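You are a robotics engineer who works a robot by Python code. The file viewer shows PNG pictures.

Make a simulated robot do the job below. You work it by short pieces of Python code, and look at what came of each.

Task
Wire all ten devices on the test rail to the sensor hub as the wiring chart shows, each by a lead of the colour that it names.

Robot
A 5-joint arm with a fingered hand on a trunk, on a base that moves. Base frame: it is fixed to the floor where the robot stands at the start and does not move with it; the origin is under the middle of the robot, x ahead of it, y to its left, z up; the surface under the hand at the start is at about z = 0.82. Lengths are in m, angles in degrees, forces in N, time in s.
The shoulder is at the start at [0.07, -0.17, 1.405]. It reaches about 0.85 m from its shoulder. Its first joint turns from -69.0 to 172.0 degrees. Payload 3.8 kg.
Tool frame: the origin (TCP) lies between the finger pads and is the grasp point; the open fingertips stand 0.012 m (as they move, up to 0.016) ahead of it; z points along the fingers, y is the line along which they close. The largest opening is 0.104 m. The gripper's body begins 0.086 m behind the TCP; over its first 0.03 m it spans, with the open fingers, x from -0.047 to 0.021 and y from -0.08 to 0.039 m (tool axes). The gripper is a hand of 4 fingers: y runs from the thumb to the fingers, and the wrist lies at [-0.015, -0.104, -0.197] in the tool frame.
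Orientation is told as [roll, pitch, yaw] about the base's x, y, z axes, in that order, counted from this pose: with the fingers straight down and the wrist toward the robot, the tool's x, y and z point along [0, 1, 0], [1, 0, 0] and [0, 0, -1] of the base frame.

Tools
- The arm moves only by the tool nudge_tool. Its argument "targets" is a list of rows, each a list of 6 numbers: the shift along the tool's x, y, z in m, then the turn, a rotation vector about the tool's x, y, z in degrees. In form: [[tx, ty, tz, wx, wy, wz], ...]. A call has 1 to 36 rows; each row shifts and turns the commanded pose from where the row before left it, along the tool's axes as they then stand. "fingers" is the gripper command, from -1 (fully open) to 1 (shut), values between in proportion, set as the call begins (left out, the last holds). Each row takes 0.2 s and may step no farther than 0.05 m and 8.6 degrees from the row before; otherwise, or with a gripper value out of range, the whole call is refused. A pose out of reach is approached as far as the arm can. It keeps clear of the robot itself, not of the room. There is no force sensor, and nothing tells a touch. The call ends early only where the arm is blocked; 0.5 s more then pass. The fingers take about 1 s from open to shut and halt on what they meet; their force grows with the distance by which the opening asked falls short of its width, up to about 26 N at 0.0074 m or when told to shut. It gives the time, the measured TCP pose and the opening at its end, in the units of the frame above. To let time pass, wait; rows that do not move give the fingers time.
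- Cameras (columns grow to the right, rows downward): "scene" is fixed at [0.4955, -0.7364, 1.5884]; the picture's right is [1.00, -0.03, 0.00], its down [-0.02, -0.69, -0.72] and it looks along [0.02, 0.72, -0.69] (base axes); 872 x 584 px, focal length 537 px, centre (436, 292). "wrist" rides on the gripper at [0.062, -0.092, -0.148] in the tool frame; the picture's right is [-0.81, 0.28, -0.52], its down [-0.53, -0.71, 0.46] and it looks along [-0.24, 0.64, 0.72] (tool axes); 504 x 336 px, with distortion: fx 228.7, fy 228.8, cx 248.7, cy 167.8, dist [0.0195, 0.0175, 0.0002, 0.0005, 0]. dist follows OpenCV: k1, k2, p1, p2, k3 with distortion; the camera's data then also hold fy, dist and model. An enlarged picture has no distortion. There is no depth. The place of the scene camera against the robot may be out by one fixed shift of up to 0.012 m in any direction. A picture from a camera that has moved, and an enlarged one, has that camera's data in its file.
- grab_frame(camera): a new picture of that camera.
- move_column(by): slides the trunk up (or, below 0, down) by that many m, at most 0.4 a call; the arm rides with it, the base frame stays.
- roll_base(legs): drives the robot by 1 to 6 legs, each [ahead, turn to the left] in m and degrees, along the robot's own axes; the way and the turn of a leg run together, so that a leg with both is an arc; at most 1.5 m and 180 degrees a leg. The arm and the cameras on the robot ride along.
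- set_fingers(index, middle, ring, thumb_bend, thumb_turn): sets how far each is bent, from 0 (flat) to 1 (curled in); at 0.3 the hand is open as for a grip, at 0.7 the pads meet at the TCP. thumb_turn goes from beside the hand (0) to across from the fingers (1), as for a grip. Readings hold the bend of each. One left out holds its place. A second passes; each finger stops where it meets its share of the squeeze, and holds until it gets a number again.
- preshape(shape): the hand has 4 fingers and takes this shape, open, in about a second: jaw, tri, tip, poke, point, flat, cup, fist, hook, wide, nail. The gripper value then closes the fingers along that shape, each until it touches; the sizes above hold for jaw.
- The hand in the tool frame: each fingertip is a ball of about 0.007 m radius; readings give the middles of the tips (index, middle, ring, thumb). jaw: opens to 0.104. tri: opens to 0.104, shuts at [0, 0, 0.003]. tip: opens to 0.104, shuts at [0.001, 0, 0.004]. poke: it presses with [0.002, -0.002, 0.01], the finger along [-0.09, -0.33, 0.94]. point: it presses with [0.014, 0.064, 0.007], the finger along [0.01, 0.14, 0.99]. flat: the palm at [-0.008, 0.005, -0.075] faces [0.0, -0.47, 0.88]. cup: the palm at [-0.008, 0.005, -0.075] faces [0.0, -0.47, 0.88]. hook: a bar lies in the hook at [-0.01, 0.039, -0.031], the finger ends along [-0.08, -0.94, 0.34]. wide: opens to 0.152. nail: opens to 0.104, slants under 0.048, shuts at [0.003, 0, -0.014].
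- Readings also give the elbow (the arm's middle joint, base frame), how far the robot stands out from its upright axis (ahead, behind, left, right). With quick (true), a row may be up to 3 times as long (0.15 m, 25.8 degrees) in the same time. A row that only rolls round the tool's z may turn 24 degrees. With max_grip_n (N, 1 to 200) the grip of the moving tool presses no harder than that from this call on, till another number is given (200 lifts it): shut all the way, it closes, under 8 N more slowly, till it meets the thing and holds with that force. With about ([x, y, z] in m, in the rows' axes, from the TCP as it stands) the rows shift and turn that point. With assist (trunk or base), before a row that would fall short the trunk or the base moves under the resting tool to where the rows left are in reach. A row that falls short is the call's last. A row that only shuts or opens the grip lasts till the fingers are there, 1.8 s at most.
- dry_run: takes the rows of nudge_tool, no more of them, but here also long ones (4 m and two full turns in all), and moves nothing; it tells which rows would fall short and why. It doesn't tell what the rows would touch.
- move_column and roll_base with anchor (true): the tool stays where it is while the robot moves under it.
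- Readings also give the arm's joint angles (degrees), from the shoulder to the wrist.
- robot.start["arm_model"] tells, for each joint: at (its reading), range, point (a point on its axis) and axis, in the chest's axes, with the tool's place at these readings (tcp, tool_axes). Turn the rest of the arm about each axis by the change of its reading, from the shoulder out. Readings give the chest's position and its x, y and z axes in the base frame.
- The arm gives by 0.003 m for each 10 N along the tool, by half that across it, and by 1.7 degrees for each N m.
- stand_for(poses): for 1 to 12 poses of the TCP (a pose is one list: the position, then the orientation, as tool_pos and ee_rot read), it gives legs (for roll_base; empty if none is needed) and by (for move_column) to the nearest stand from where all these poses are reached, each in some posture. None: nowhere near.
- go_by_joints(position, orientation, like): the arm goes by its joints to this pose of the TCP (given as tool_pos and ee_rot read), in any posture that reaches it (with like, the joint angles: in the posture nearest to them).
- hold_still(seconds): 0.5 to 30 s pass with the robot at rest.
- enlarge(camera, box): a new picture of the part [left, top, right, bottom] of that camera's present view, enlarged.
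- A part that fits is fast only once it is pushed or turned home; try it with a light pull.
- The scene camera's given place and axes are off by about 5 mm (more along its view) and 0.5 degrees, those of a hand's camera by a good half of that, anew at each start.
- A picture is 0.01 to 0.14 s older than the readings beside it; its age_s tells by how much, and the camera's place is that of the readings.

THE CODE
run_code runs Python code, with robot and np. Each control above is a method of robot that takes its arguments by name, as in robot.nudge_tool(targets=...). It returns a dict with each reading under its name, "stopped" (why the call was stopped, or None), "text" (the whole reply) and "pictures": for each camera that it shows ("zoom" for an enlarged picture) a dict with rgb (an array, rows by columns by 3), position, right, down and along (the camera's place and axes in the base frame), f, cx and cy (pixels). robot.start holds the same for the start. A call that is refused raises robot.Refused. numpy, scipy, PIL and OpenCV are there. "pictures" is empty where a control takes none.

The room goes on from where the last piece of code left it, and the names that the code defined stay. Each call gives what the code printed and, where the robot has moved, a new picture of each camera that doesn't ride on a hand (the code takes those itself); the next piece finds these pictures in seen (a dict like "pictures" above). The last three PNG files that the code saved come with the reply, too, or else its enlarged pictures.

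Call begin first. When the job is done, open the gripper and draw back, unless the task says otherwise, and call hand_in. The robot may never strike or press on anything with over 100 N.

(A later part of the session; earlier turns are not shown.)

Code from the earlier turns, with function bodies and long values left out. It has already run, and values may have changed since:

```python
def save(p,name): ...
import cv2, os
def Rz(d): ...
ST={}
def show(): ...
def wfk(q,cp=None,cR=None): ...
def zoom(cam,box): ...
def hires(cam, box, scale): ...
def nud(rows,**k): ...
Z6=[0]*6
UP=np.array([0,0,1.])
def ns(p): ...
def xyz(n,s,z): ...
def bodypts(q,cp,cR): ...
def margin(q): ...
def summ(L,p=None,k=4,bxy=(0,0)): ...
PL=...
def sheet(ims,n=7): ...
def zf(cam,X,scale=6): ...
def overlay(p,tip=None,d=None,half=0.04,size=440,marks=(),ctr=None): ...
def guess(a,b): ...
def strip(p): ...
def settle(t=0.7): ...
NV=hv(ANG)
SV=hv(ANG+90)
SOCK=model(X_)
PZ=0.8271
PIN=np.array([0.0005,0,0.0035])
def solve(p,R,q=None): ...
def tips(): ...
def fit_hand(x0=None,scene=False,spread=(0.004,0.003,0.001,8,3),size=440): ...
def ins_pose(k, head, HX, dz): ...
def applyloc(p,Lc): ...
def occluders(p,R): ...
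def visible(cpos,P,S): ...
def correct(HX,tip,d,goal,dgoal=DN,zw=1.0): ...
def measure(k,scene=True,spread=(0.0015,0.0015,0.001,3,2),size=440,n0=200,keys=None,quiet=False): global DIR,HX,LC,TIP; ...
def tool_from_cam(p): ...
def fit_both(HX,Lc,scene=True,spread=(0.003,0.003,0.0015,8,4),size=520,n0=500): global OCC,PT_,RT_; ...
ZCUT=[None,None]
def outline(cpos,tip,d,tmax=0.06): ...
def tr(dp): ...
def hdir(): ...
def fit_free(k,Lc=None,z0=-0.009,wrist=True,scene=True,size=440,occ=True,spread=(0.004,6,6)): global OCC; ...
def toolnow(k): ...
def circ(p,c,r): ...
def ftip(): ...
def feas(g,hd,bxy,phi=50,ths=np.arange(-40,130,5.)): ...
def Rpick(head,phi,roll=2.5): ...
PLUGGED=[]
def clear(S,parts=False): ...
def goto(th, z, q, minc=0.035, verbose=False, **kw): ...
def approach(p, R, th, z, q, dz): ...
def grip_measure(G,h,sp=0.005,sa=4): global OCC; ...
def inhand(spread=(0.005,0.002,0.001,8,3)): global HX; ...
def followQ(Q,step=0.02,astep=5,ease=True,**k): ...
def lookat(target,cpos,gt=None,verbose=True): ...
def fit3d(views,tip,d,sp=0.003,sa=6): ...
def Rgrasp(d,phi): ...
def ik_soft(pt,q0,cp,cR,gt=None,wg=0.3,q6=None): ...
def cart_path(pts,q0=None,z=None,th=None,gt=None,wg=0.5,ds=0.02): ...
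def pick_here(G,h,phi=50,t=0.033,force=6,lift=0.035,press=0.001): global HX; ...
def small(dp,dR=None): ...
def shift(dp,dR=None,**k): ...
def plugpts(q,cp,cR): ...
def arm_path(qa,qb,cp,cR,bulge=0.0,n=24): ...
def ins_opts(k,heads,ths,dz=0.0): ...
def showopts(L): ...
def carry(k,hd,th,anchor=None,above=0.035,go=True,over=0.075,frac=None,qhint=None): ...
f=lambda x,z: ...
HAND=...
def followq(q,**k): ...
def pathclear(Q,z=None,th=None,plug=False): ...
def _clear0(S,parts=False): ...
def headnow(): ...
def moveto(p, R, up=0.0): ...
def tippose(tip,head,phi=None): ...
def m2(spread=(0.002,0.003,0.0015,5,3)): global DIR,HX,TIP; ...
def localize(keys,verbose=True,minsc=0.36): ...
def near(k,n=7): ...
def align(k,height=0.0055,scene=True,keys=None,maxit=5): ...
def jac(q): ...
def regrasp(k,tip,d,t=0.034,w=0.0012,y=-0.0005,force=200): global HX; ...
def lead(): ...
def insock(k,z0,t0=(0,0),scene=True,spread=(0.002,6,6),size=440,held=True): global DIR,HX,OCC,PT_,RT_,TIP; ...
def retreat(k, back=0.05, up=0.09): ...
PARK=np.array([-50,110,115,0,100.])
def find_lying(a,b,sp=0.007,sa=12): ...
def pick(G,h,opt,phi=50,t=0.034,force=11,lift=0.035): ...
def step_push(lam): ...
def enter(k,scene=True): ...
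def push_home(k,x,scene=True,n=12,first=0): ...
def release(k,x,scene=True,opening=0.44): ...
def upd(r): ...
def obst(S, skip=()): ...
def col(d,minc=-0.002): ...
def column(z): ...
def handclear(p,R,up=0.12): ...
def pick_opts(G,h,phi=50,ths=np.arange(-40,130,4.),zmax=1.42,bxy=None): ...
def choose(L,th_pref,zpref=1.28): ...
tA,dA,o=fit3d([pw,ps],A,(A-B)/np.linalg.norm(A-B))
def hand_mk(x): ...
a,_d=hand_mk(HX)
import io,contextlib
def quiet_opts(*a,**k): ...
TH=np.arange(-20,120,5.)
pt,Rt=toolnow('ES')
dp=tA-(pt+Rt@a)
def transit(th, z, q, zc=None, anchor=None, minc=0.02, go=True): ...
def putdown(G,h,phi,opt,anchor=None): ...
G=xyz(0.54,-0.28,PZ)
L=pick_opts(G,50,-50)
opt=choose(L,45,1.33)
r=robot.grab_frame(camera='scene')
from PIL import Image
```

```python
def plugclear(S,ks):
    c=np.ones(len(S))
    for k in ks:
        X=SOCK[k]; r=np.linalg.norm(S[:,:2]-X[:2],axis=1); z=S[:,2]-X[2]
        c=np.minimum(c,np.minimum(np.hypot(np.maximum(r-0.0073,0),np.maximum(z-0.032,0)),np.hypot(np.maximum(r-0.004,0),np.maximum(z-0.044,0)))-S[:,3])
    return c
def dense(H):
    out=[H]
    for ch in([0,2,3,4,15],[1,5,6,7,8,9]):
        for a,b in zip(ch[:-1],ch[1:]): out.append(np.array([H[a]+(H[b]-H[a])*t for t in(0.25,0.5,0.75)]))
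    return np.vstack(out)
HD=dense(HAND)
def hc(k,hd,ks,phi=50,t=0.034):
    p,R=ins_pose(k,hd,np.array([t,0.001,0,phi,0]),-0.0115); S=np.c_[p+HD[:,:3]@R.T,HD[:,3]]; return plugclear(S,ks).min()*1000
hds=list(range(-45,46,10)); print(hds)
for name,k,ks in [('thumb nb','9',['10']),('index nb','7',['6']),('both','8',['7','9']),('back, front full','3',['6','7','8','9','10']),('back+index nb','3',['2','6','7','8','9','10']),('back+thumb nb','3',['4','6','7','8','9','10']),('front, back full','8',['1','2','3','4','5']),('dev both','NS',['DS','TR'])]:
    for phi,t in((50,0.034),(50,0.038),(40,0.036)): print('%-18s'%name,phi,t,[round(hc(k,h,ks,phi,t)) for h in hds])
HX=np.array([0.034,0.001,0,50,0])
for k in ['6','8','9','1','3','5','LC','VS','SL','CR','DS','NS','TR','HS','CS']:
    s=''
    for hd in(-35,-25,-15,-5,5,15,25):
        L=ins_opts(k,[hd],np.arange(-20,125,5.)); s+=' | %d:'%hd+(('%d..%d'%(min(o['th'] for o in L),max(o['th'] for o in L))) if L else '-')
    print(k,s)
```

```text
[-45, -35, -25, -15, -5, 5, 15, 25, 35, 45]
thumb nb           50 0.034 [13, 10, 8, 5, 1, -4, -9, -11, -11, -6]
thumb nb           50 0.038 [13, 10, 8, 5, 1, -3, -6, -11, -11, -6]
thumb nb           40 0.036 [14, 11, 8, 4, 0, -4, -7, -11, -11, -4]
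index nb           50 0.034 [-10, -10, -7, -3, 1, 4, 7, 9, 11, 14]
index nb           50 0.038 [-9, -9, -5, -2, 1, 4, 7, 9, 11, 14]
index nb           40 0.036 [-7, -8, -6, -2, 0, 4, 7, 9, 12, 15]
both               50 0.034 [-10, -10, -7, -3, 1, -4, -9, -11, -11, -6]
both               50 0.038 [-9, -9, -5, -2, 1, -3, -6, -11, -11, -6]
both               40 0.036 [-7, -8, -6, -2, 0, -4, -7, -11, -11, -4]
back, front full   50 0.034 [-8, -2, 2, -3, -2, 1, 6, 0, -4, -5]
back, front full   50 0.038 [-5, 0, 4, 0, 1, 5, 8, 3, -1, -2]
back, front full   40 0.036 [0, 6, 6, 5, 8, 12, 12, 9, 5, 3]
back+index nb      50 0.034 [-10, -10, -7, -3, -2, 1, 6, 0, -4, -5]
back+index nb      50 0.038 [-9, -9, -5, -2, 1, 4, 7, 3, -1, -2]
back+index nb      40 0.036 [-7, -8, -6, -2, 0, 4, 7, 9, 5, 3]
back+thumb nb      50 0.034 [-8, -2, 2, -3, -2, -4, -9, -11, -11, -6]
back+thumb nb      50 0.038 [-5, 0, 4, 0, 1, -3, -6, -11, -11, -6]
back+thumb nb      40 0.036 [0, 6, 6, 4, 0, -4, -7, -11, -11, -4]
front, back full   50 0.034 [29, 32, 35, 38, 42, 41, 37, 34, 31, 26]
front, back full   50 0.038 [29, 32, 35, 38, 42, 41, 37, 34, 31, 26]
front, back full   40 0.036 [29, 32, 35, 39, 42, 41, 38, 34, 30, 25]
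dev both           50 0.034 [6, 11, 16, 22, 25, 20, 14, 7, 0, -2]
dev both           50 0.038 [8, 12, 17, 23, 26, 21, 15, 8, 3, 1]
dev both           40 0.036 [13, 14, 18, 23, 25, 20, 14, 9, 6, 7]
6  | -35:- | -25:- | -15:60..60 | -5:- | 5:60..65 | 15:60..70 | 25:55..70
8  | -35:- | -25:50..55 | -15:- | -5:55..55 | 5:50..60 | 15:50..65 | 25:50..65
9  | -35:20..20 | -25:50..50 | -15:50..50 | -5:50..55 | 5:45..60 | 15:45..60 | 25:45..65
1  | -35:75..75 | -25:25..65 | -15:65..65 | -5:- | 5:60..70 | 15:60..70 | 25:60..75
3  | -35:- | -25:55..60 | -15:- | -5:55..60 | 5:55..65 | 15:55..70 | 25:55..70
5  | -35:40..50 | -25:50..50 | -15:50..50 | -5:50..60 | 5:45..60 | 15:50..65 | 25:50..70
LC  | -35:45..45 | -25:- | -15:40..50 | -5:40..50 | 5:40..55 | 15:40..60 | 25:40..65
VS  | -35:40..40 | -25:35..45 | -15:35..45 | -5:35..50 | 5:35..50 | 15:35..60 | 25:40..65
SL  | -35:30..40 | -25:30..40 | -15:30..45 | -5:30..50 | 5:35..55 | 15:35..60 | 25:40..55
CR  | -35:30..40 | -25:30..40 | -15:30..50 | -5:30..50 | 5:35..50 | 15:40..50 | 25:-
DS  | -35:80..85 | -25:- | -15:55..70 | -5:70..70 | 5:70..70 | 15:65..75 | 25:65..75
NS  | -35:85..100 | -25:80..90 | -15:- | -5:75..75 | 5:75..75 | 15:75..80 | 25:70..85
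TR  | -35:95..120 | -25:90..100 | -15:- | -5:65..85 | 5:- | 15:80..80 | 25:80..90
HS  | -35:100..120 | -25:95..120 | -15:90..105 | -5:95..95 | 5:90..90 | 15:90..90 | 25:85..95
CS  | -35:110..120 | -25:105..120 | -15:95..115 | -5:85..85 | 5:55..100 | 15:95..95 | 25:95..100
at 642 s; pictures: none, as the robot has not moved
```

```python
import time
print(PL)
print(ST['r'].keys()); print({k:ST['r'][k] for k in ST['r'] if 'stand' in k or 'base' in k or 'out' in k})
P0={'Y1a':(0.446,-0.339,-141),'Y1b':(0.471,-0.377,-143),'K1a':(0.548,-0.391,-69),'Y2a':(0.282,0.118,-170),'K3a':(0.241,0.250,176),'K3b':(0.243,0.303,177),'Y3a':(0.247,0.361,-163),'G2a':(0.238,0.449,152),'K4a':(0.364,0.542,69),'K4b':(0.402,0.527,73)}
t0=time.time()
for k,(x,y,h) in P0.items():
    G=np.array([x,y,PZ]); s=''
    for bn,bs in((0.078,-0.01),(-0.05,-0.01),(-0.15,0),(0.078,-0.3),(0.078,0.25)):
        L=pick_opts(G,h,50,np.arange(-60,160,5.),bxy=xyz(bn,bs,0)[:2]); s+=' | (%.2f,%.2f) '%(bn,bs)+(('%d..%d n%d'%(min(o[0] for o in L),max(o[0] for o in L),len(L))) if L else '-')
    print(k,np.round(ns(G)[:2],2),s)
print(time.time()-t0)
```

```text
{'Y1a': ((380, 491), (399, 476)), 'Y1b': ((394, 516), (418, 499)), 'K1a': ((476, 531), (463, 503)), 'K1b': ((503, 516), (488, 488)), 'K2a': ((319, 310), (325, 327)), 'K2b': ((340, 304), (347, 321)), 'G1a': ((380, 324), (375, 308)), 'G1b': ((402, 318), (396, 302)), 'Y2a': ((308, 279), (330, 277)), 'Y2b': ((308, 265), (330, 263)), 'K3a': ((299, 240), (320, 239)), 'K3b': ((303, 226), (322, 226)), 'Y3a': ((308, 213), (328, 209)), 'Y3b': ((301, 206), (320, 203)), 'G2a': ((311, 188), (326, 191)), 'G2b': ((320, 180), (335, 183)), 'K4a': ((379, 165), (372, 175)), 'K4b': ((392, 168), (386, 178)), 'K5a': ((498, 198), (493, 188))}
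dict_keys(['stopped', 'text', 'time', 'tool_pos', 'ee_rot', 'opening', 'shape', 'bend', 'fingertips', 'joint angles', 'elbow', 'trunk travel left (down, up)', 'robot x, y, heading', 'stands out', 'chest position', 'chest axes', 'pictures'])
{'stands out': [0.455, 0.272, 0.309, 0.564]}
Y1a [ 0.31 -0.46]  | (0.08,-0.01) - | (-0.05,-0.01) - | (-0.15,0.00) - | (0.08,-0.30) - | (0.08,0.25) -
Y1b [ 0.33 -0.51]  | (0.08,-0.01) - | (-0.05,-0.01) - | (-0.15,0.00) - | (0.08,-0.30) - | (0.08,0.25) -
K1a [ 0.39 -0.55]  | (0.08,-0.01) - | (-0.05,-0.01) - | (-0.15,0.00) - | (0.08,-0.30) - | (0.08,0.25) 25..25 n1
Y2a [0.3  0.02]  | (0.08,-0.01) - | (-0.05,-0.01) 65..130 n2 | (-0.15,0.00) 65..125 n5 | (0.08,-0.30) 105..130 n6 | (0.08,0.25) -
K3a [0.31 0.16]  | (0.08,-0.01) 90..115 n3 | (-0.05,-0.01) 80..115 n8 | (-0.15,0.00) 80..120 n9 | (0.08,-0.30) 120..130 n3 | (0.08,0.25) -
K3b [0.33 0.21]  | (0.08,-0.01) 95..115 n5 | (-0.05,-0.01) 85..115 n7 | (-0.15,0.00) 85..125 n9 | (0.08,-0.30) 120..135 n4 | (0.08,0.25) 45..45 n1
Y3a [0.35 0.26]  | (0.08,-0.01) 100..135 n8 | (-0.05,-0.01) 95..140 n10 | (-0.15,0.00) 95..135 n9 | (0.08,-0.30) 130..155 n6 | (0.08,0.25) -
G2a [0.37 0.35]  | (0.08,-0.01) 105..110 n2 | (-0.05,-0.01) 100..110 n3 | (-0.15,0.00) 95..115 n5 | (0.08,-0.30) 135..140 n2 | (0.08,0.25) 75..95 n5
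K4a [0.52 0.4 ]  | (0.08,-0.01) 145..145 n1 | (-0.05,-0.01) 110..120 n3 | (-0.15,0.00) 105..125 n5 | (0.08,-0.30) 140..150 n3 | (0.08,0.25) -
K4b [0.55 0.37]  | (0.08,-0.01) 115..145 n3 | (-0.05,-0.01) 105..115 n3 | (-0.15,0.00) 100..125 n6 | (0.08,-0.30) 135..145 n3 | (0.08,0.25) -
2.521609306335449
at 642 s; pictures: none, as the robot has not moved
```

```python
def near(k,n=7): return sorted([j for j in SOCK if j not in PLUGGED and j[0]!='_'],key=lambda j:np.linalg.norm(SOCK[j]-SOCK[k]))[:n]
SOCK['_c']=xyz(0.623-0.0072-0.016,-0.150,0.829)
def pr(L): print([(round(o[0]),round(o[1],3),round(margin(o[2])),round(o[3],1)) for o in L])
G,h,o=find_lying((488,338),(477,351)); save(sheet(o,1),'/tmp/a.png')
for phi in(50,45,55,60):
    L=pick_opts(G,h,phi,np.arange(-40,140,2.)); print(phi); pr(L)
HX=np.array([0.034,0.0025,0,50,0]); showopts(ins_opts('_c',[8,10,12],np.arange(30,70,2.)))
```

```text
plug [ 0.5328 -0.2723  0.8271] head 51.9 [2.04]
50
[(0, np.float64(1.182), 19, np.float64(2.5)), (6, np.float64(1.342), 27, np.float64(0.3)), (8, np.float64(1.29), 30, np.float64(0.8)), (10, np.float64(1.268), 29, np.float64(1.3)), (12, np.float64(1.254), 25, np.float64(2.0)), (14, np.float64(1.243), 23, np.float64(2.5)), (16, np.float64(1.234), 20, np.float64(3.0)), (18, np.float64(1.225), 18, np.float64(3.5)), (20, np.float64(1.215), 16, np.float64(3.5)), (22, np.float64(1.205), 14, np.float64(3.7)), (24, np.float64(1.194), 12, np.float64(3.8)), (26, np.float64(1.181), 9, np.float64(3.4))]
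   hand has no room: 0.003
45
[]
55
[(-18, np.float64(1.415), 5, np.float64(2.0)), (10, np.float64(1.183), 15, np.float64(3.1)), (30, np.float64(1.198), 10, np.float64(4.6)), (32, np.float64(1.181), 7, np.float64(2.0))]
60
[(16, np.float64(1.192), 14, np.float64(3.7)), (18, np.float64(1.207), 15, np.float64(5.6)), (36, np.float64(1.213), 10, np.float64(3.3))]
   hd 8 th 38 z 1.193 [-38.  85. 123.  -5.   3.] g 1.7 handclear 0.032
   hd 8 th 40 z 1.218 [-40.  80. 120.  -4.  -1.] g 1.8 handclear 0.032
   hd 8 th 42 z 1.241 [-41.  76. 117.  -2.  -5.] g 1.8 handclear 0.032
   hd 8 th 44 z 1.263 [-42.  72. 114.  -0.  -8.] g 1.9 handclear 0.032
   hd 8 th 46 z 1.284 [-43.  68. 111.   2. -11.] g 1.9 handclear 0.032
   hd 8 th 48 z 1.304 [-43.  64. 108.   4. -13.] g 1.9 handclear 0.032
   hd 8 th 50 z 1.324 [-43.  61. 104.   6. -16.] g 1.9 handclear 0.032
   hd 8 th 52 z 1.343 [-43.  57. 101.   9. -18.] g 1.9 handclear 0.032
   hd 8 th 54 z 1.362 [-43.  54.  97.  11. -19.] g 1.9 handclear 0.032
   hd 8 th 56 z 1.381 [-42.  51.  93.  14. -21.] g 1.9 handclear 0.032
   hd 8 th 58 z 1.399 [-42.  48.  88.  17. -23.] g 1.9 handclear 0.032
   hd 10 th 38 z 1.194 [-39.  86. 122.  -2.   2.] g 1.8 handclear 0.032
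   hd 10 th 40 z 1.218 [-40.  81. 119.  -1.  -2.] g 1.8 handclear 0.032
   hd 10 th 42 z 1.240 [-41.  77. 116.   1.  -5.] g 1.9 handclear 0.032
   hd 10 th 44 z 1.262 [-42.  73. 114.   2.  -8.] g 1.9 handclear 0.032
   hd 10 th 46 z 1.282 [-43.  69. 111.   4. -11.] g 1.9 handclear 0.032
   hd 10 th 48 z 1.301 [-44.  66. 107.   6. -13.] g 1.9 handclear 0.032
   hd 10 th 50 z 1.320 [-44.  62. 104.   8. -15.] g 1.9 handclear 0.032
   hd 10 th 52 z 1.339 [-44.  59. 100.  11. -17.] g 1.9 handclear 0.032
   hd 10 th 54 z 1.357 [-44.  56.  97.  13. -19.] g 1.9 handclear 0.032
   hd 10 th 56 z 1.375 [-43.  53.  93.  16. -21.] g 1.9 handclear 0.032
   hd 10 th 58 z 1.392 [-43.  50.  89.  18. -22.] g 1.9 handclear 0.032
   hd 10 th 60 z 1.410 [-42.  48.  84.  21. -23.] g 1.9 handclear 0.032
   hd 12 th 38 z 1.194 [-39.  87. 121.   1.   2.] g 1.8 handclear 0.032
   hd 12 th 40 z 1.218 [-41.  82. 118.   2.  -2.] g 1.9 handclear 0.032
   hd 12 th 42 z 1.240 [-42.  78. 115.   3.  -5.] g 1.9 handclear 0.032
   hd 12 th 44 z 1.260 [-43.  74. 113.   5.  -8.] g 2.0 handclear 0.032
   hd 12 th 46 z 1.280 [-44.  71. 110.   7. -10.] g 2.0 handclear 0.032
   hd 12 th 48 z 1.299 [-44.  67. 107.   8. -13.] g 2.0 handclear 0.032
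   hd 12 th 50 z 1.317 [-44.  64. 103.  10. -15.] g 2.0 handclear 0.032
   hd 12 th 52 z 1.335 [-45.  61. 100.  13. -17.] g 2.0 handclear 0.032
   hd 12 th 54 z 1.352 [-45.  58.  97.  15. -19.] g 2.0 handclear 0.032
   hd 12 th 56 z 1.369 [-44.  55.  93.  17. -20.] g 2.0 handclear 0.032
   hd 12 th 58 z 1.386 [-44.  52.  89.  20. -22.] g 2.0 handclear 0.032
   hd 12 th 60 z 1.402 [-43.  49.  85.  22. -23.] g 2.0 handclear 0.032
at 642 s; pictures: a.png
```

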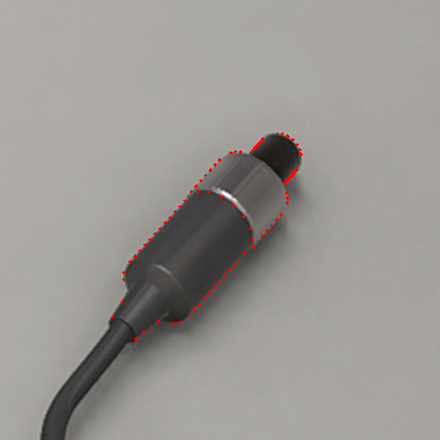

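```python
L=pick_opts(G,h,50,[12.]); opt=L[0]; print(opt)
o=pick(G,h,opt); HX[1]=0.0025; HX[2]=0; show(); save(sheet(o,len(o)),'/tmp/a.png')
```

```text
(12.0, np.float64(1.2543279272953247), array([-11.8345,  13.4709, 118.5401, -57.2798,  73.6692]), np.float64(1.9624846459322387))
 pick offset [ -0.    0.7 -14.6] head 50.9 [1.47]
 pick offset [ 0.1  1.1 -6. ] head 51.0 [1.54]
HX [34.   3.8  1.3 48.5  1.3] [1.82] open 0.0088 [  0.1  12.8   3.8   0.2 -12.2   2.7]
t 661.1 p [0.5896, -0.091, 0.8637] e [40.0, 2.5, -38.0] q [-11.8  12.7 117.4 -56.1  72.6] chest [0.0779, 0.0154, 1.2955] th 11.57 open 0.0088
at 661 s; pictures: scene, a.png
```

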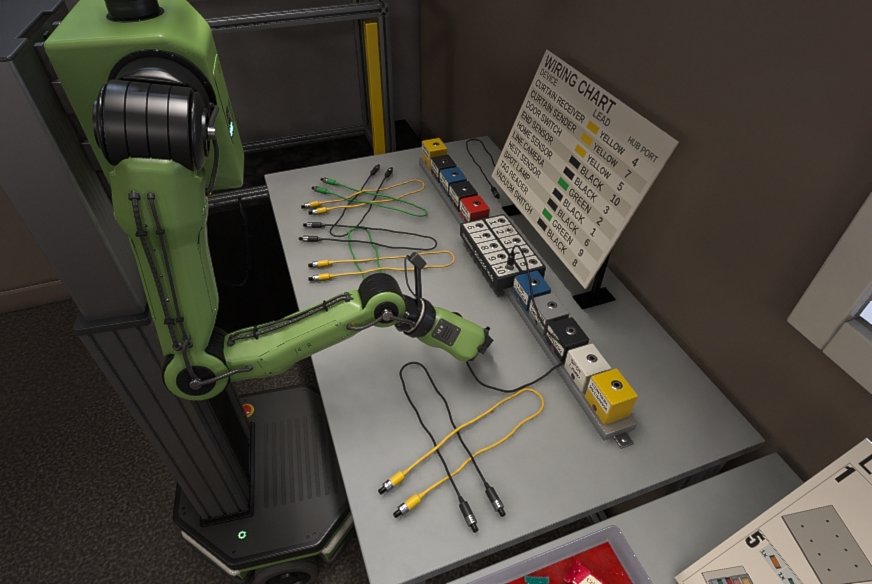

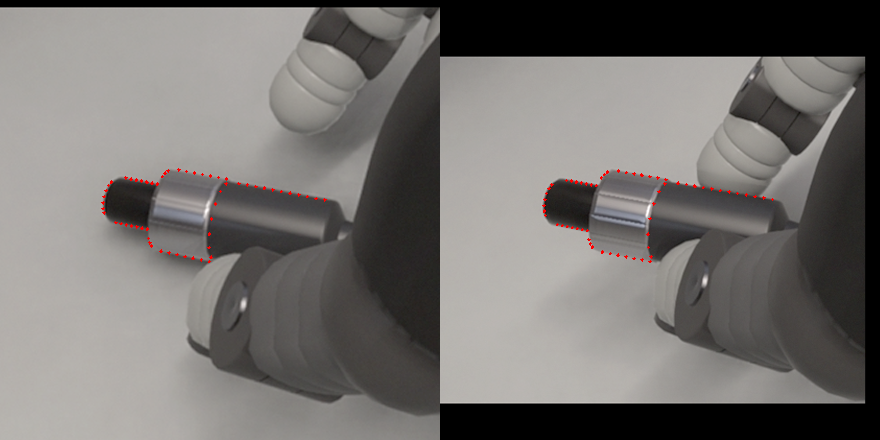

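```python
def to_corner(th=46,hd=10,anchor=None,c='_c'):
    global HX
    keep=HX.copy(); HX=np.array([keep[0],0.0025,0,50,0.]); carry(c,hd,th,anchor,above=0.03,over=0.085); HX=np.array([keep[0],0.003,0,keep[3],0.])
    ZCUT[1]=None; return measure(c,spread=(0.003,0.003,0.0015,12,3),n0=400,keys=near(c,8))
o=to_corner(anchor=SOCK['10']); print(ns(PT_),ns(ST['p']),headnow())
w=robot.grab_frame(camera='wrist')['pictures']['wrist']['rgb']
save(sheet(o+[cv2.resize(w,(660,440))[:,:440]],3),'/tmp/a.png')
```

```text
carry: zc 1.367 turn at 0.25 clear 0.043 far 0.25 len 0.49 [[0.53, -0.27, 0.94], [0.5, -0.31, 0.94], [0.59, -0.09, 0.94], [0.6, -0.05, 0.94], [0.6, -0.1, 0.95], [0.6, -0.15, 0.95]]
t 674.5 p [0.6118, 0.0479, 0.8956] e [-49.8, 0.0, 118.4] q [-43.2  69.2 110.5   3.9 -10.3] chest [0.0766, 0.0147, 1.3139] th 46.17 open 0.0088
  loc [ 0.2  0.8 -0. ] ['LC', '5'] of 2
HX [33.3  2.9  0.4 50.7  2.8] [1.27, 0.74] | tip-sock n,s,z [-0.1  2.2 30. ] tilt [-1.4  2.5] open 0.0088
[ 0.5954 -0.1506  0.8949] [ 0.5951 -0.1498  0.8956] 9.790439614391566
at 675 s; pictures: scene, a.png
```

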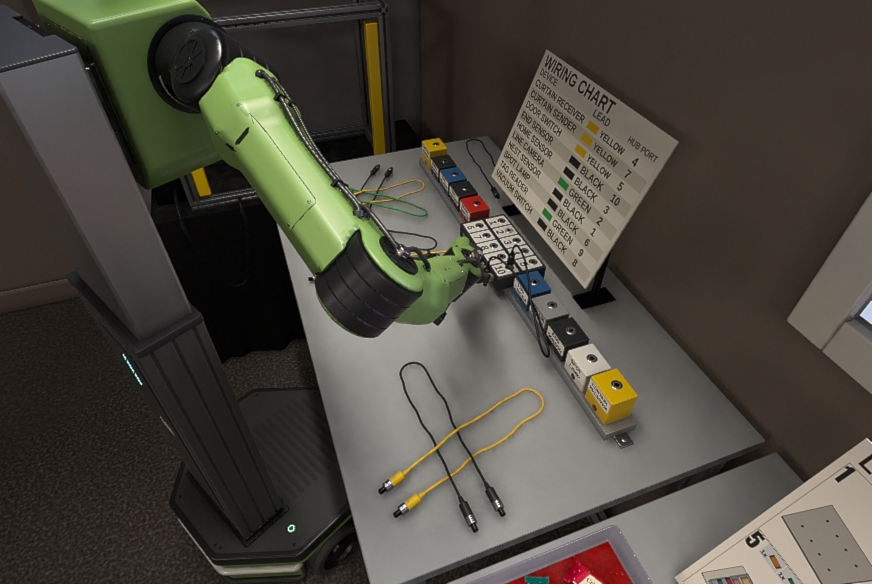

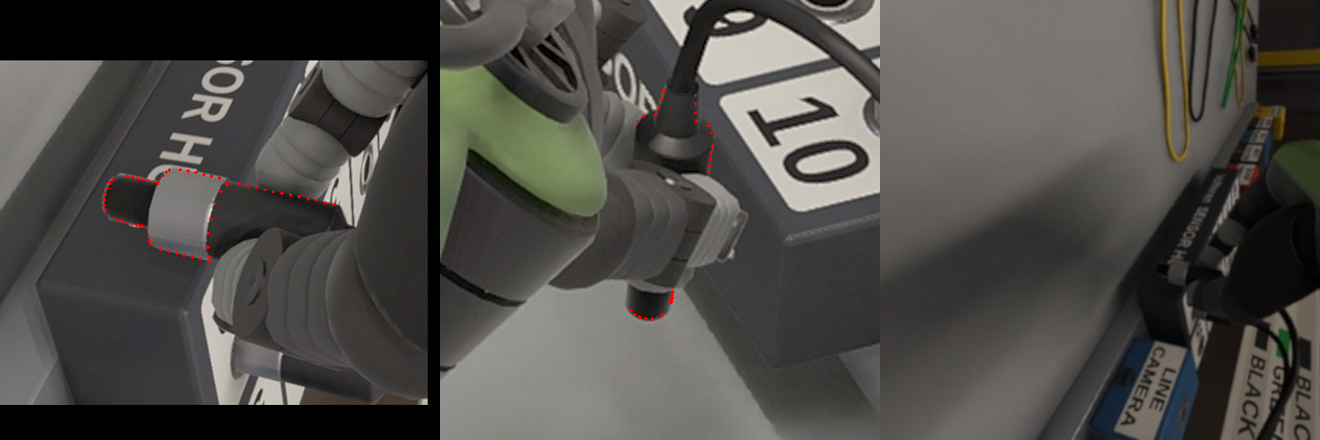

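```python
def reseat(c='_c',over=0.001,face=0.623,meas=True):
    global HX
    P=ns(PT_+RT_@PIN); T=ns(TIP); g=ns(SOCK[c]); front=max(T[0],ns(TIP-0.04*DIR)[0])+0.0072
    shift(SV*(g[1]-P[1])); col(g[2]-T[2]); d1=face-0.002-front; d2=face-0.00715+over-P[0]-d1
    shift(NV*d1); nud([Z6],fingers=1,max_grip_n=3); shift(NV*d2); settle(0.5); ims=[overlay(zf('scene',SOCK[c]+NV*0.016+UP*0.025),ctr=SOCK[c]+NV*0.016+UP*0.025)] if meas else []
    nud([Z6],fingers=1,max_grip_n=11); shift(-NV*0.017); col(0.03); HX=np.array([HX[0],0.0005,0,50,0.]); print(' reseat',round(d1*1000,1),round(d2*1000,1))
    if meas: settle(0.5); ims+=measure(c,spread=(0.003,0.002,0.0015,5,3),n0=300,keys=near(c,8))
    return ims
o=reseat(); save(sheet(o,3),'/tmp/a.png'); print(ftip())
```

```text
reseat 13.2 6.0
  loc [0.3 0.9 0.1] ['LC', '5'] of 2
HX [33.3  1.1 -0.2 48.4  0.6] [1.29, 0.71] | tip-sock n,s,z [ 1.2  2.1 30.6] tilt [1.2 0.8] open 0.0084
[  1.3  12.9   2.9  -0.6 -11.9   3.2]
at 685 s; pictures: scene, a.png
```

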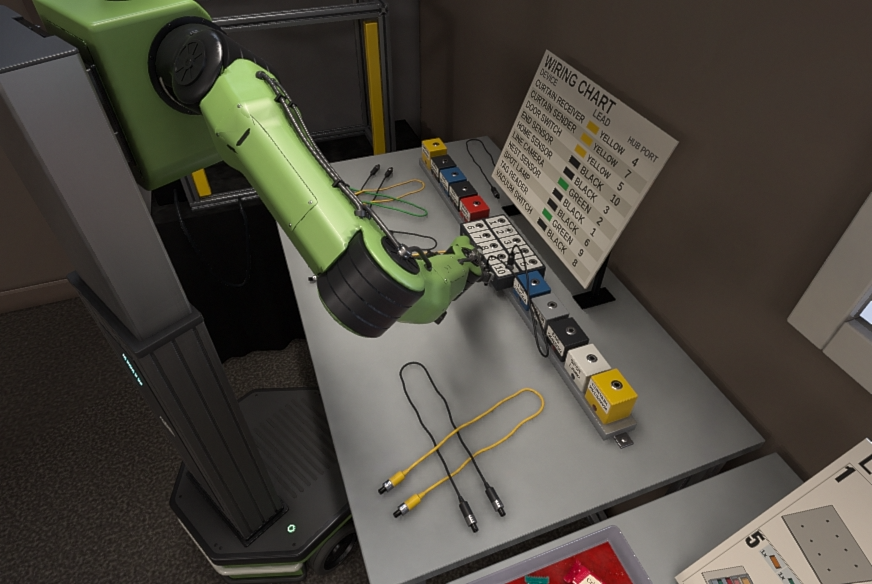

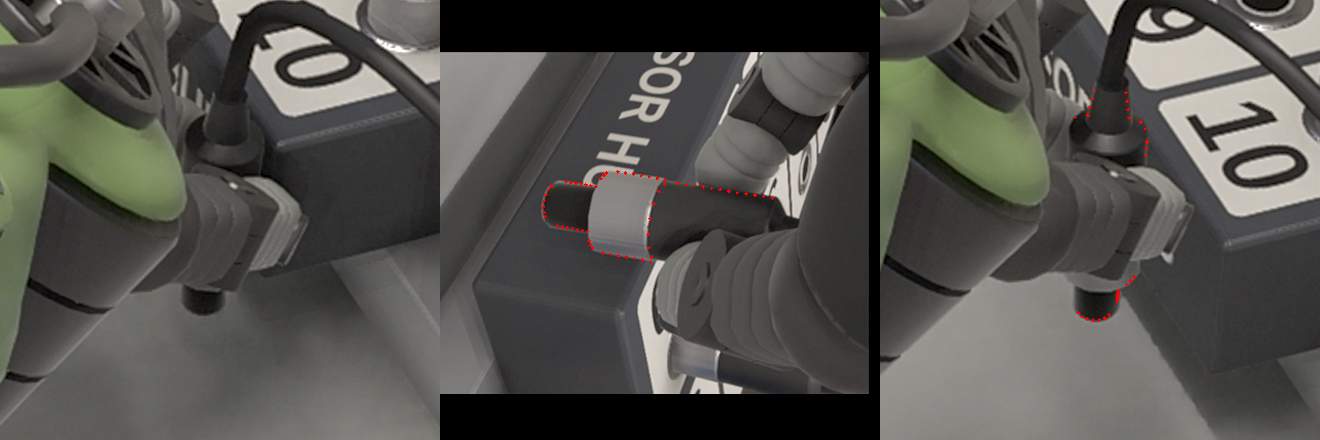

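```python
o=reseat(over=0.0025)[1:]
carry('ES',-15,38,anchor=SOCK['10']); ZCUT[1]=None; o+=measure('ES',spread=(0.002,0.002,0.0015,6,3)); o+=align('ES'); save(sheet(o,4),'/tmp/a.png')
```

```text
reseat 12.8 6.4
  loc [ 0.8  0.7 -0.2] ['LC', '5'] of 2
HX [35.5  1.3  1.4 49.9  0.9] [1.22, 0.75] | tip-sock n,s,z [ 1.7  2.7 27.4] tilt [-0.3  0.9] open 0.0075
 carry: zc 1.380 turn at 0.00 clear 0.048 far 0.24 len 0.23 [[0.6, -0.15, 0.97], [0.58, -0.2, 0.97], [0.59, -0.23, 0.97], [0.62, -0.27, 0.98], [0.65, -0.3, 0.99], [0.68, -0.33, 1.0]]
t 701.3 p [0.7507, -0.0997, 0.9579] e [-49.9, 1.2, 93.5] q [-34.1  77.1  94.2   4.3   7.7] chest [0.0772, 0.0145, 1.3391] th 37.92 open 0.0092
  loc [0.1 0.2 0.3] ['ES', 'SL', 'LC', '5', '9'] of 6
HX [34.7  0.8  1.  51.  -1.3] [0.75, 0.77] | tip-sock n,s,z [-0.9 -2.3 34.2] tilt [-1.8 -2.1] open 0.0092
HX [34.   0.4  0.7 51.7 -1.5] [1.01, 0.75] | tip-sock n,s,z [-1.   0.2  5.7] tilt [-0.6  0.1] open 0.0092
HX [34.3  0.4  0.6 50.4 -0.6] [1.04, 0.71] | tip-sock n,s,z [ 0.6 -0.5  6.2] tilt [0.8 0.7] open 0.0092
HX [33.9  0.2  0.5 51.9 -1.6] [1.01, 0.76] | tip-sock n,s,z [-1.2  0.1  5.6] tilt [-0.8  0.1] open 0.0092
HX [34.   0.4  0.6 51.7 -1.5] [0.99, 0.73] | tip-sock n,s,z [-0.  -0.9  5.6] tilt [-0.6  0.1] open 0.0092
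HX [33.8  0.3  0.6 51.9 -1.6] [1.02, 0.72] | tip-sock n,s,z [-0.7  0.2  5.5] tilt [-0.9  0.1] open 0.0092
at 709 s; pictures: scene, a.png
```

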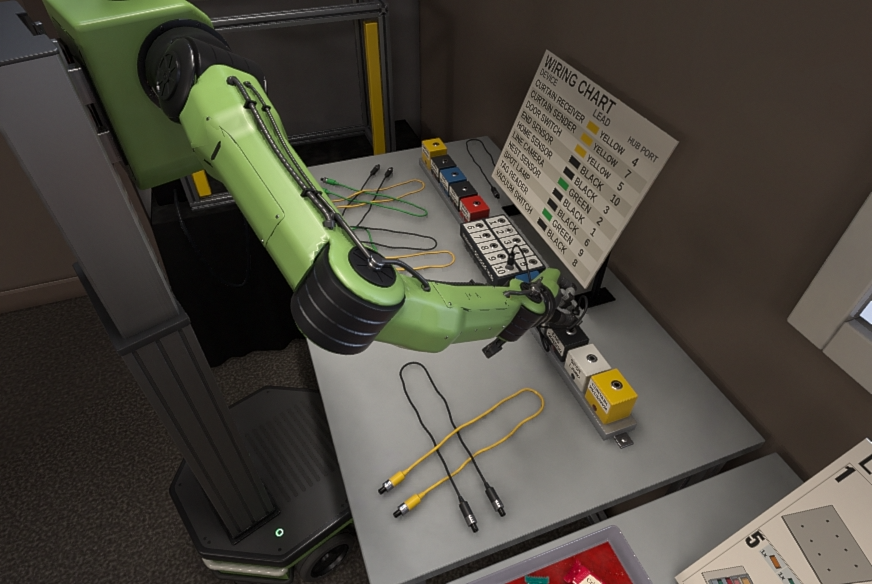

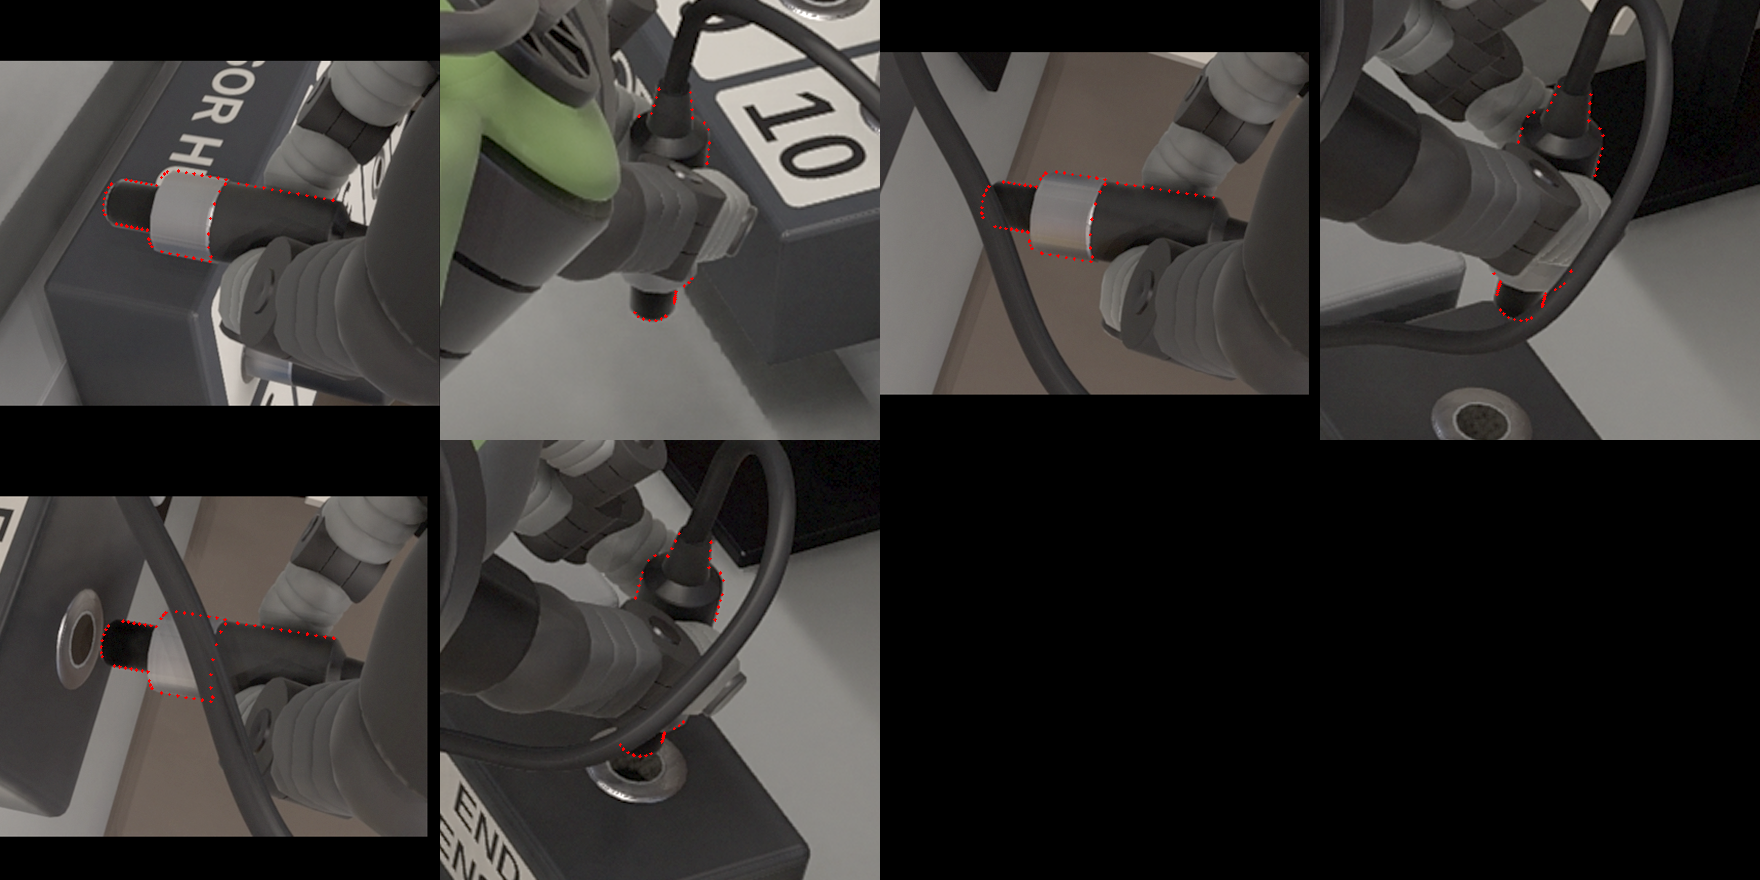

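```python
x,o=enter('ES')
if x[0]>0.004:
    x,o2=push_home('ES',x); o=o+o2
save(sheet(o,4),'/tmp/a.png')
```

```text
ES depth 5.6 tilt n 1.2 s 0.6 [0.7, 0.53] HX [33.6  0.4  1.1 50.2 -0.8] tool [-3.6 -0.8 30.6] [  0.9  12.2   3.5  -0.3 -11.2   3.2]
ES depth 5.9 tilt n 0.3 s -0.0 [0.6, 0.55] HX [32.9  0.6  1.4 50.9 -1.6] tool [-3.3 -0.7 29.6] [  0.9  12.2   3.5  -0.3 -11.2   3.2]
ES depth 6.3 tilt n 0.2 s 0.9 [0.51, 0.53] HX [32.7  0.6  1.4 51.3 -0.8] tool [-3.3 -1.1 28.9] [  0.9  12.2   3.5  -0.3 -11.2   3.2]
ES depth 6.8 tilt n 1.4 s 1.2 [0.57, 0.51] HX [33.   0.5  1.2 50.4 -0.2] tool [-3.9 -1.1 28.7] [  0.9  12.2   3.5  -0.3 -11.2   3.2]
ES depth 7.2 tilt n -1.2 s 0.6 [0.5, 0.54] HX [32.7  0.7  1.6 52.7 -1.4] tool [-2.8 -1.2 28. ] [  0.9  12.2   3.5  -0.3 -11.2   3.2]
ES depth 7.8 tilt n -0.7 s 1.8 [0.57, 0.51] HX [32.7  0.3  1.2 52.8 -0.3] tool [-2.6 -1.4 27.5] [  0.9  12.2   3.5  -0.3 -11.2   3.2]
ES depth 10.6 tilt n -0.1 s 3.0 [0.45, 0.5] HX [33.   0.1  0.9 52.4  1. ] tool [-2.7 -1.7 24.8] [  0.9  12.2   3.5  -0.3 -11.2   3.2]
ES depth 11.6 tilt n -0.7 s 0.2 [0.37, 0.56] HX [32.9  0.7  1.6 52.4 -1.7] tool [-3.  -1.1 23.9] [  0.9  12.2   3.5  -0.3 -11.2   3.2]
ES depth 11.5 tilt n -0.2 s 0.5 [0.35, 0.58] HX [32.5  0.2  1.5 52.  -1.5] tool [-2.5 -1.3 23.5] [  0.9  12.2   3.5  -0.3 -11.2   3.2]
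at 724 s; pictures: scene, a.png
```

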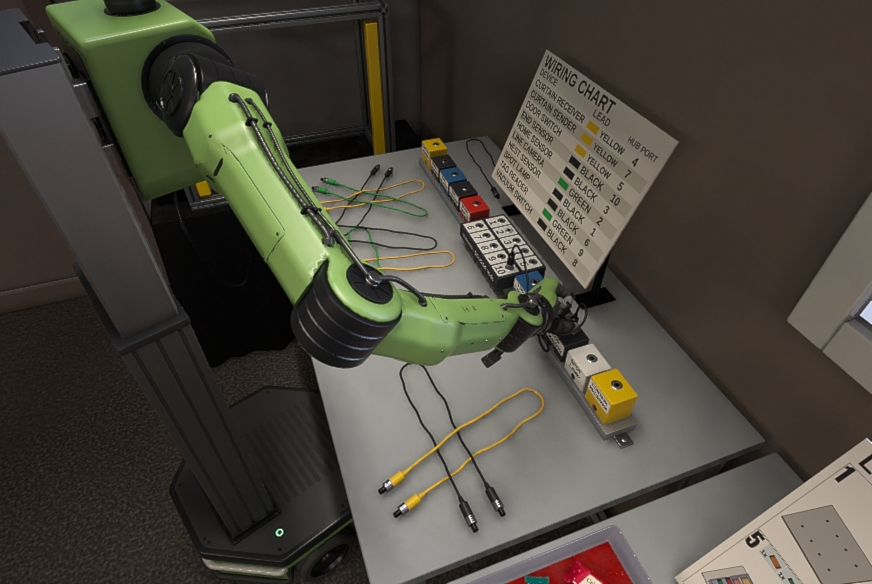

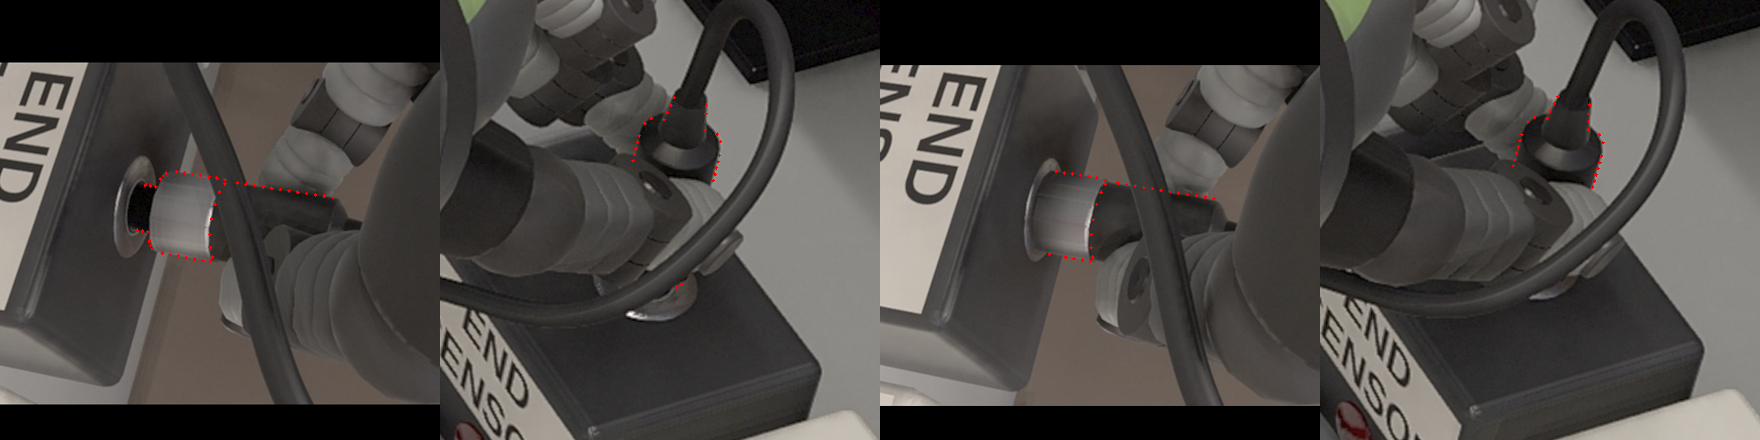

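```python
x,o=release('ES',x); retreat('ES'); 
p=zf('scene',(SOCK['ES']+SOCK['10'])/2,3); save(sheet(o+[cv2.resize(p['rgb'],(657,440))[:,100:540]],3),'/tmp/a.png'); print(PLUGGED)
```

```text
ES depth 11.7 tilt n -0.7 s 1.4 [0.64, 0.72] HX [32.3 -1.3  2.9 52.6 -0.6] tool [-1.5 -3.2 23.1] [  0.5  22.3   4.    0.5 -23.    3.3]
['10', 'ES']
at 735 s; pictures: scene, a.png
```

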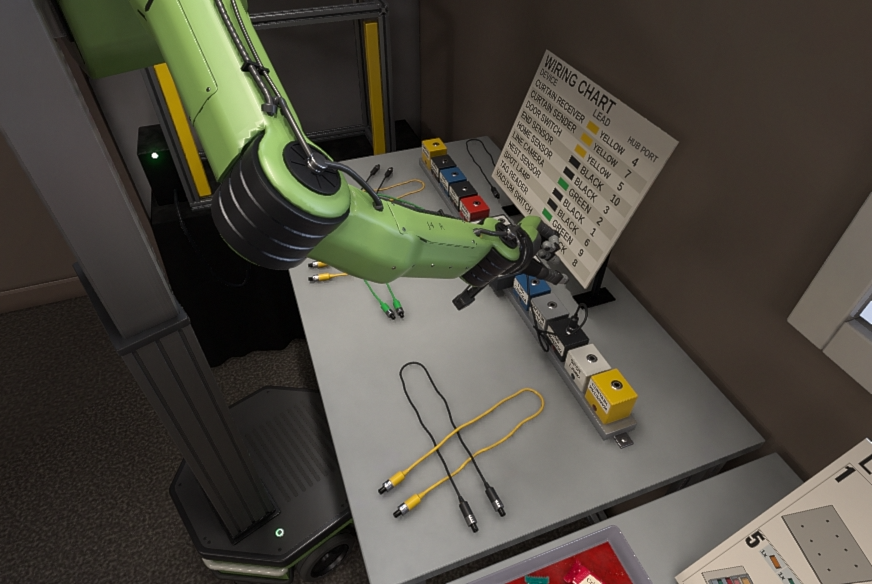

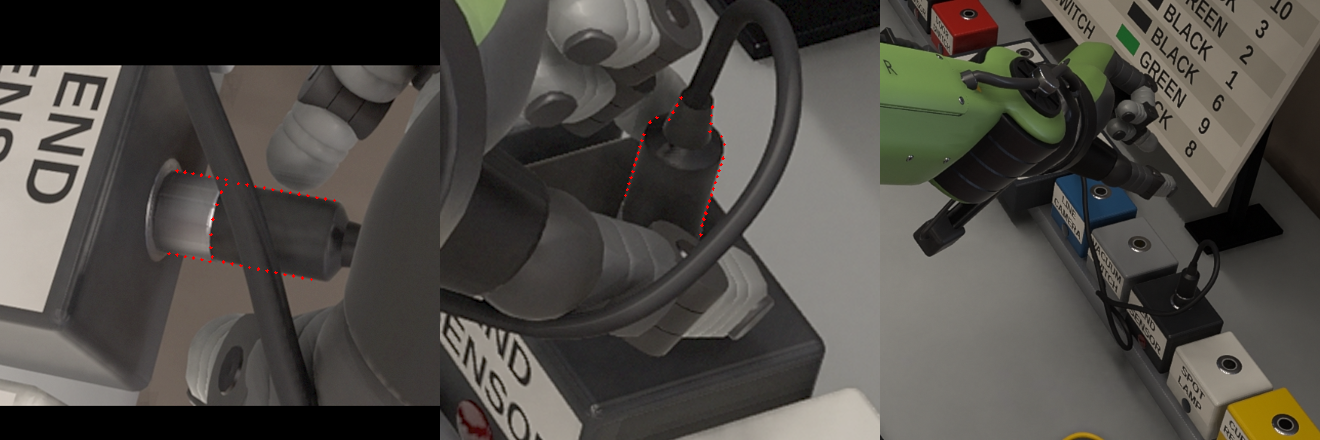

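```python
goto(75,1.47,PARK); settle(0.5)
p=hires('scene',[280,130,500,340],6); save(p,'/tmp/a.png'); print(p['rgb'].shape)
```

```text
(1260, 1320, 3)
at 742 s; pictures: scene, a.png
```

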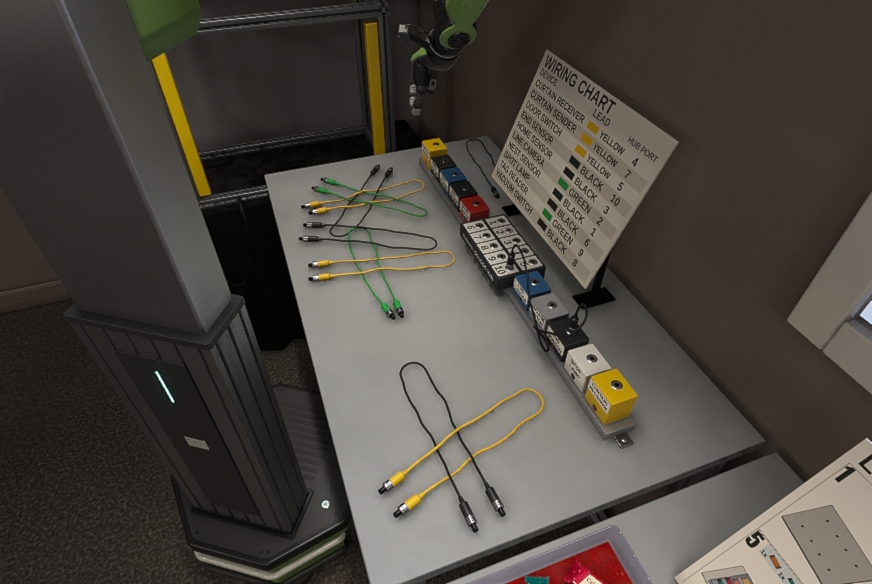

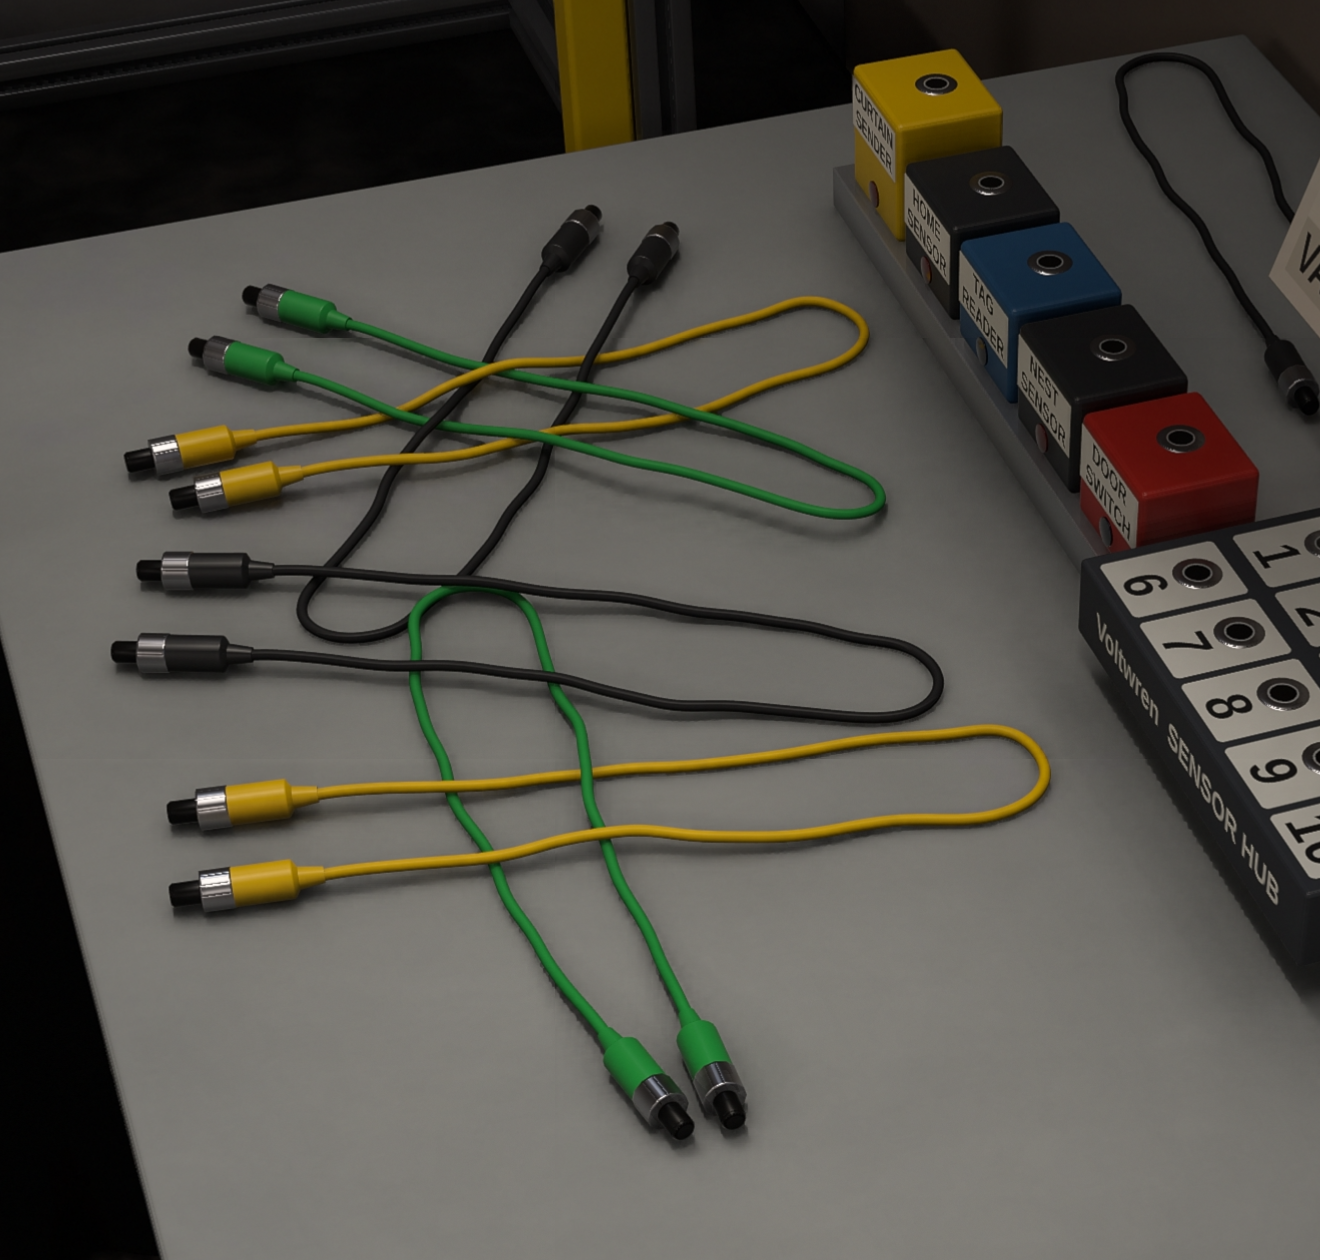

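```python
def pr(L): print([(int(round(o[0])),round(float(o[1]),3),int(margin(o[2])),round(float(o[3]),1)) for o in L])
G2_,h2_,_=find_lying(*PL['K3b'])
G,h,o=find_lying(*PL['K3a']); L=pick_opts(G,h,50,np.arange(60,140,2.)); pr(L)
L2=pick_opts(G2_,h2_,50,np.arange(60,140,2.)); pr(L2)
for l in (L,L2): print(np.round(choose(l,90)[2]),choose(l,90)[:2])
save(o[0],'/tmp/a.png')
```

```text
plug [0.3267 0.2108 0.8271] head 178.6 [2.12]
plug [0.3081 0.1613 0.8271] head -183.4 [2.11]
[(90, 1.21, 4, 2.1), (110, 1.348, 4, 1.6), (112, 1.363, 4, 1.5), (114, 1.379, 6, 1.4), (116, 1.395, 7, 1.3), (118, 1.412, 9, 1.3)]
[(92, 1.191, 4, 2.1), (94, 1.208, 7, 2.1), (96, 1.224, 8, 2.1), (98, 1.24, 8, 2.0), (100, 1.255, 7, 2.0), (102, 1.271, 7, 2.0), (104, 1.285, 7, 1.9), (106, 1.3, 7, 1.9), (108, 1.315, 7, 1.8), (110, 1.33, 7, 1.7), (112, 1.345, 8, 1.7), (114, 1.361, 9, 1.6), (116, 1.377, 10, 1.6), (118, 1.393, 11, 1.5), (120, 1.41, 12, 1.5)]
[-61.  65. 140. -18.  91.] (np.float64(90.0), np.float64(1.2102260761722436))
[-57.  67. 134. -16.  97.] (np.float64(96.0), np.float64(1.224215348796835))
at 742 s; pictures: a.png
```

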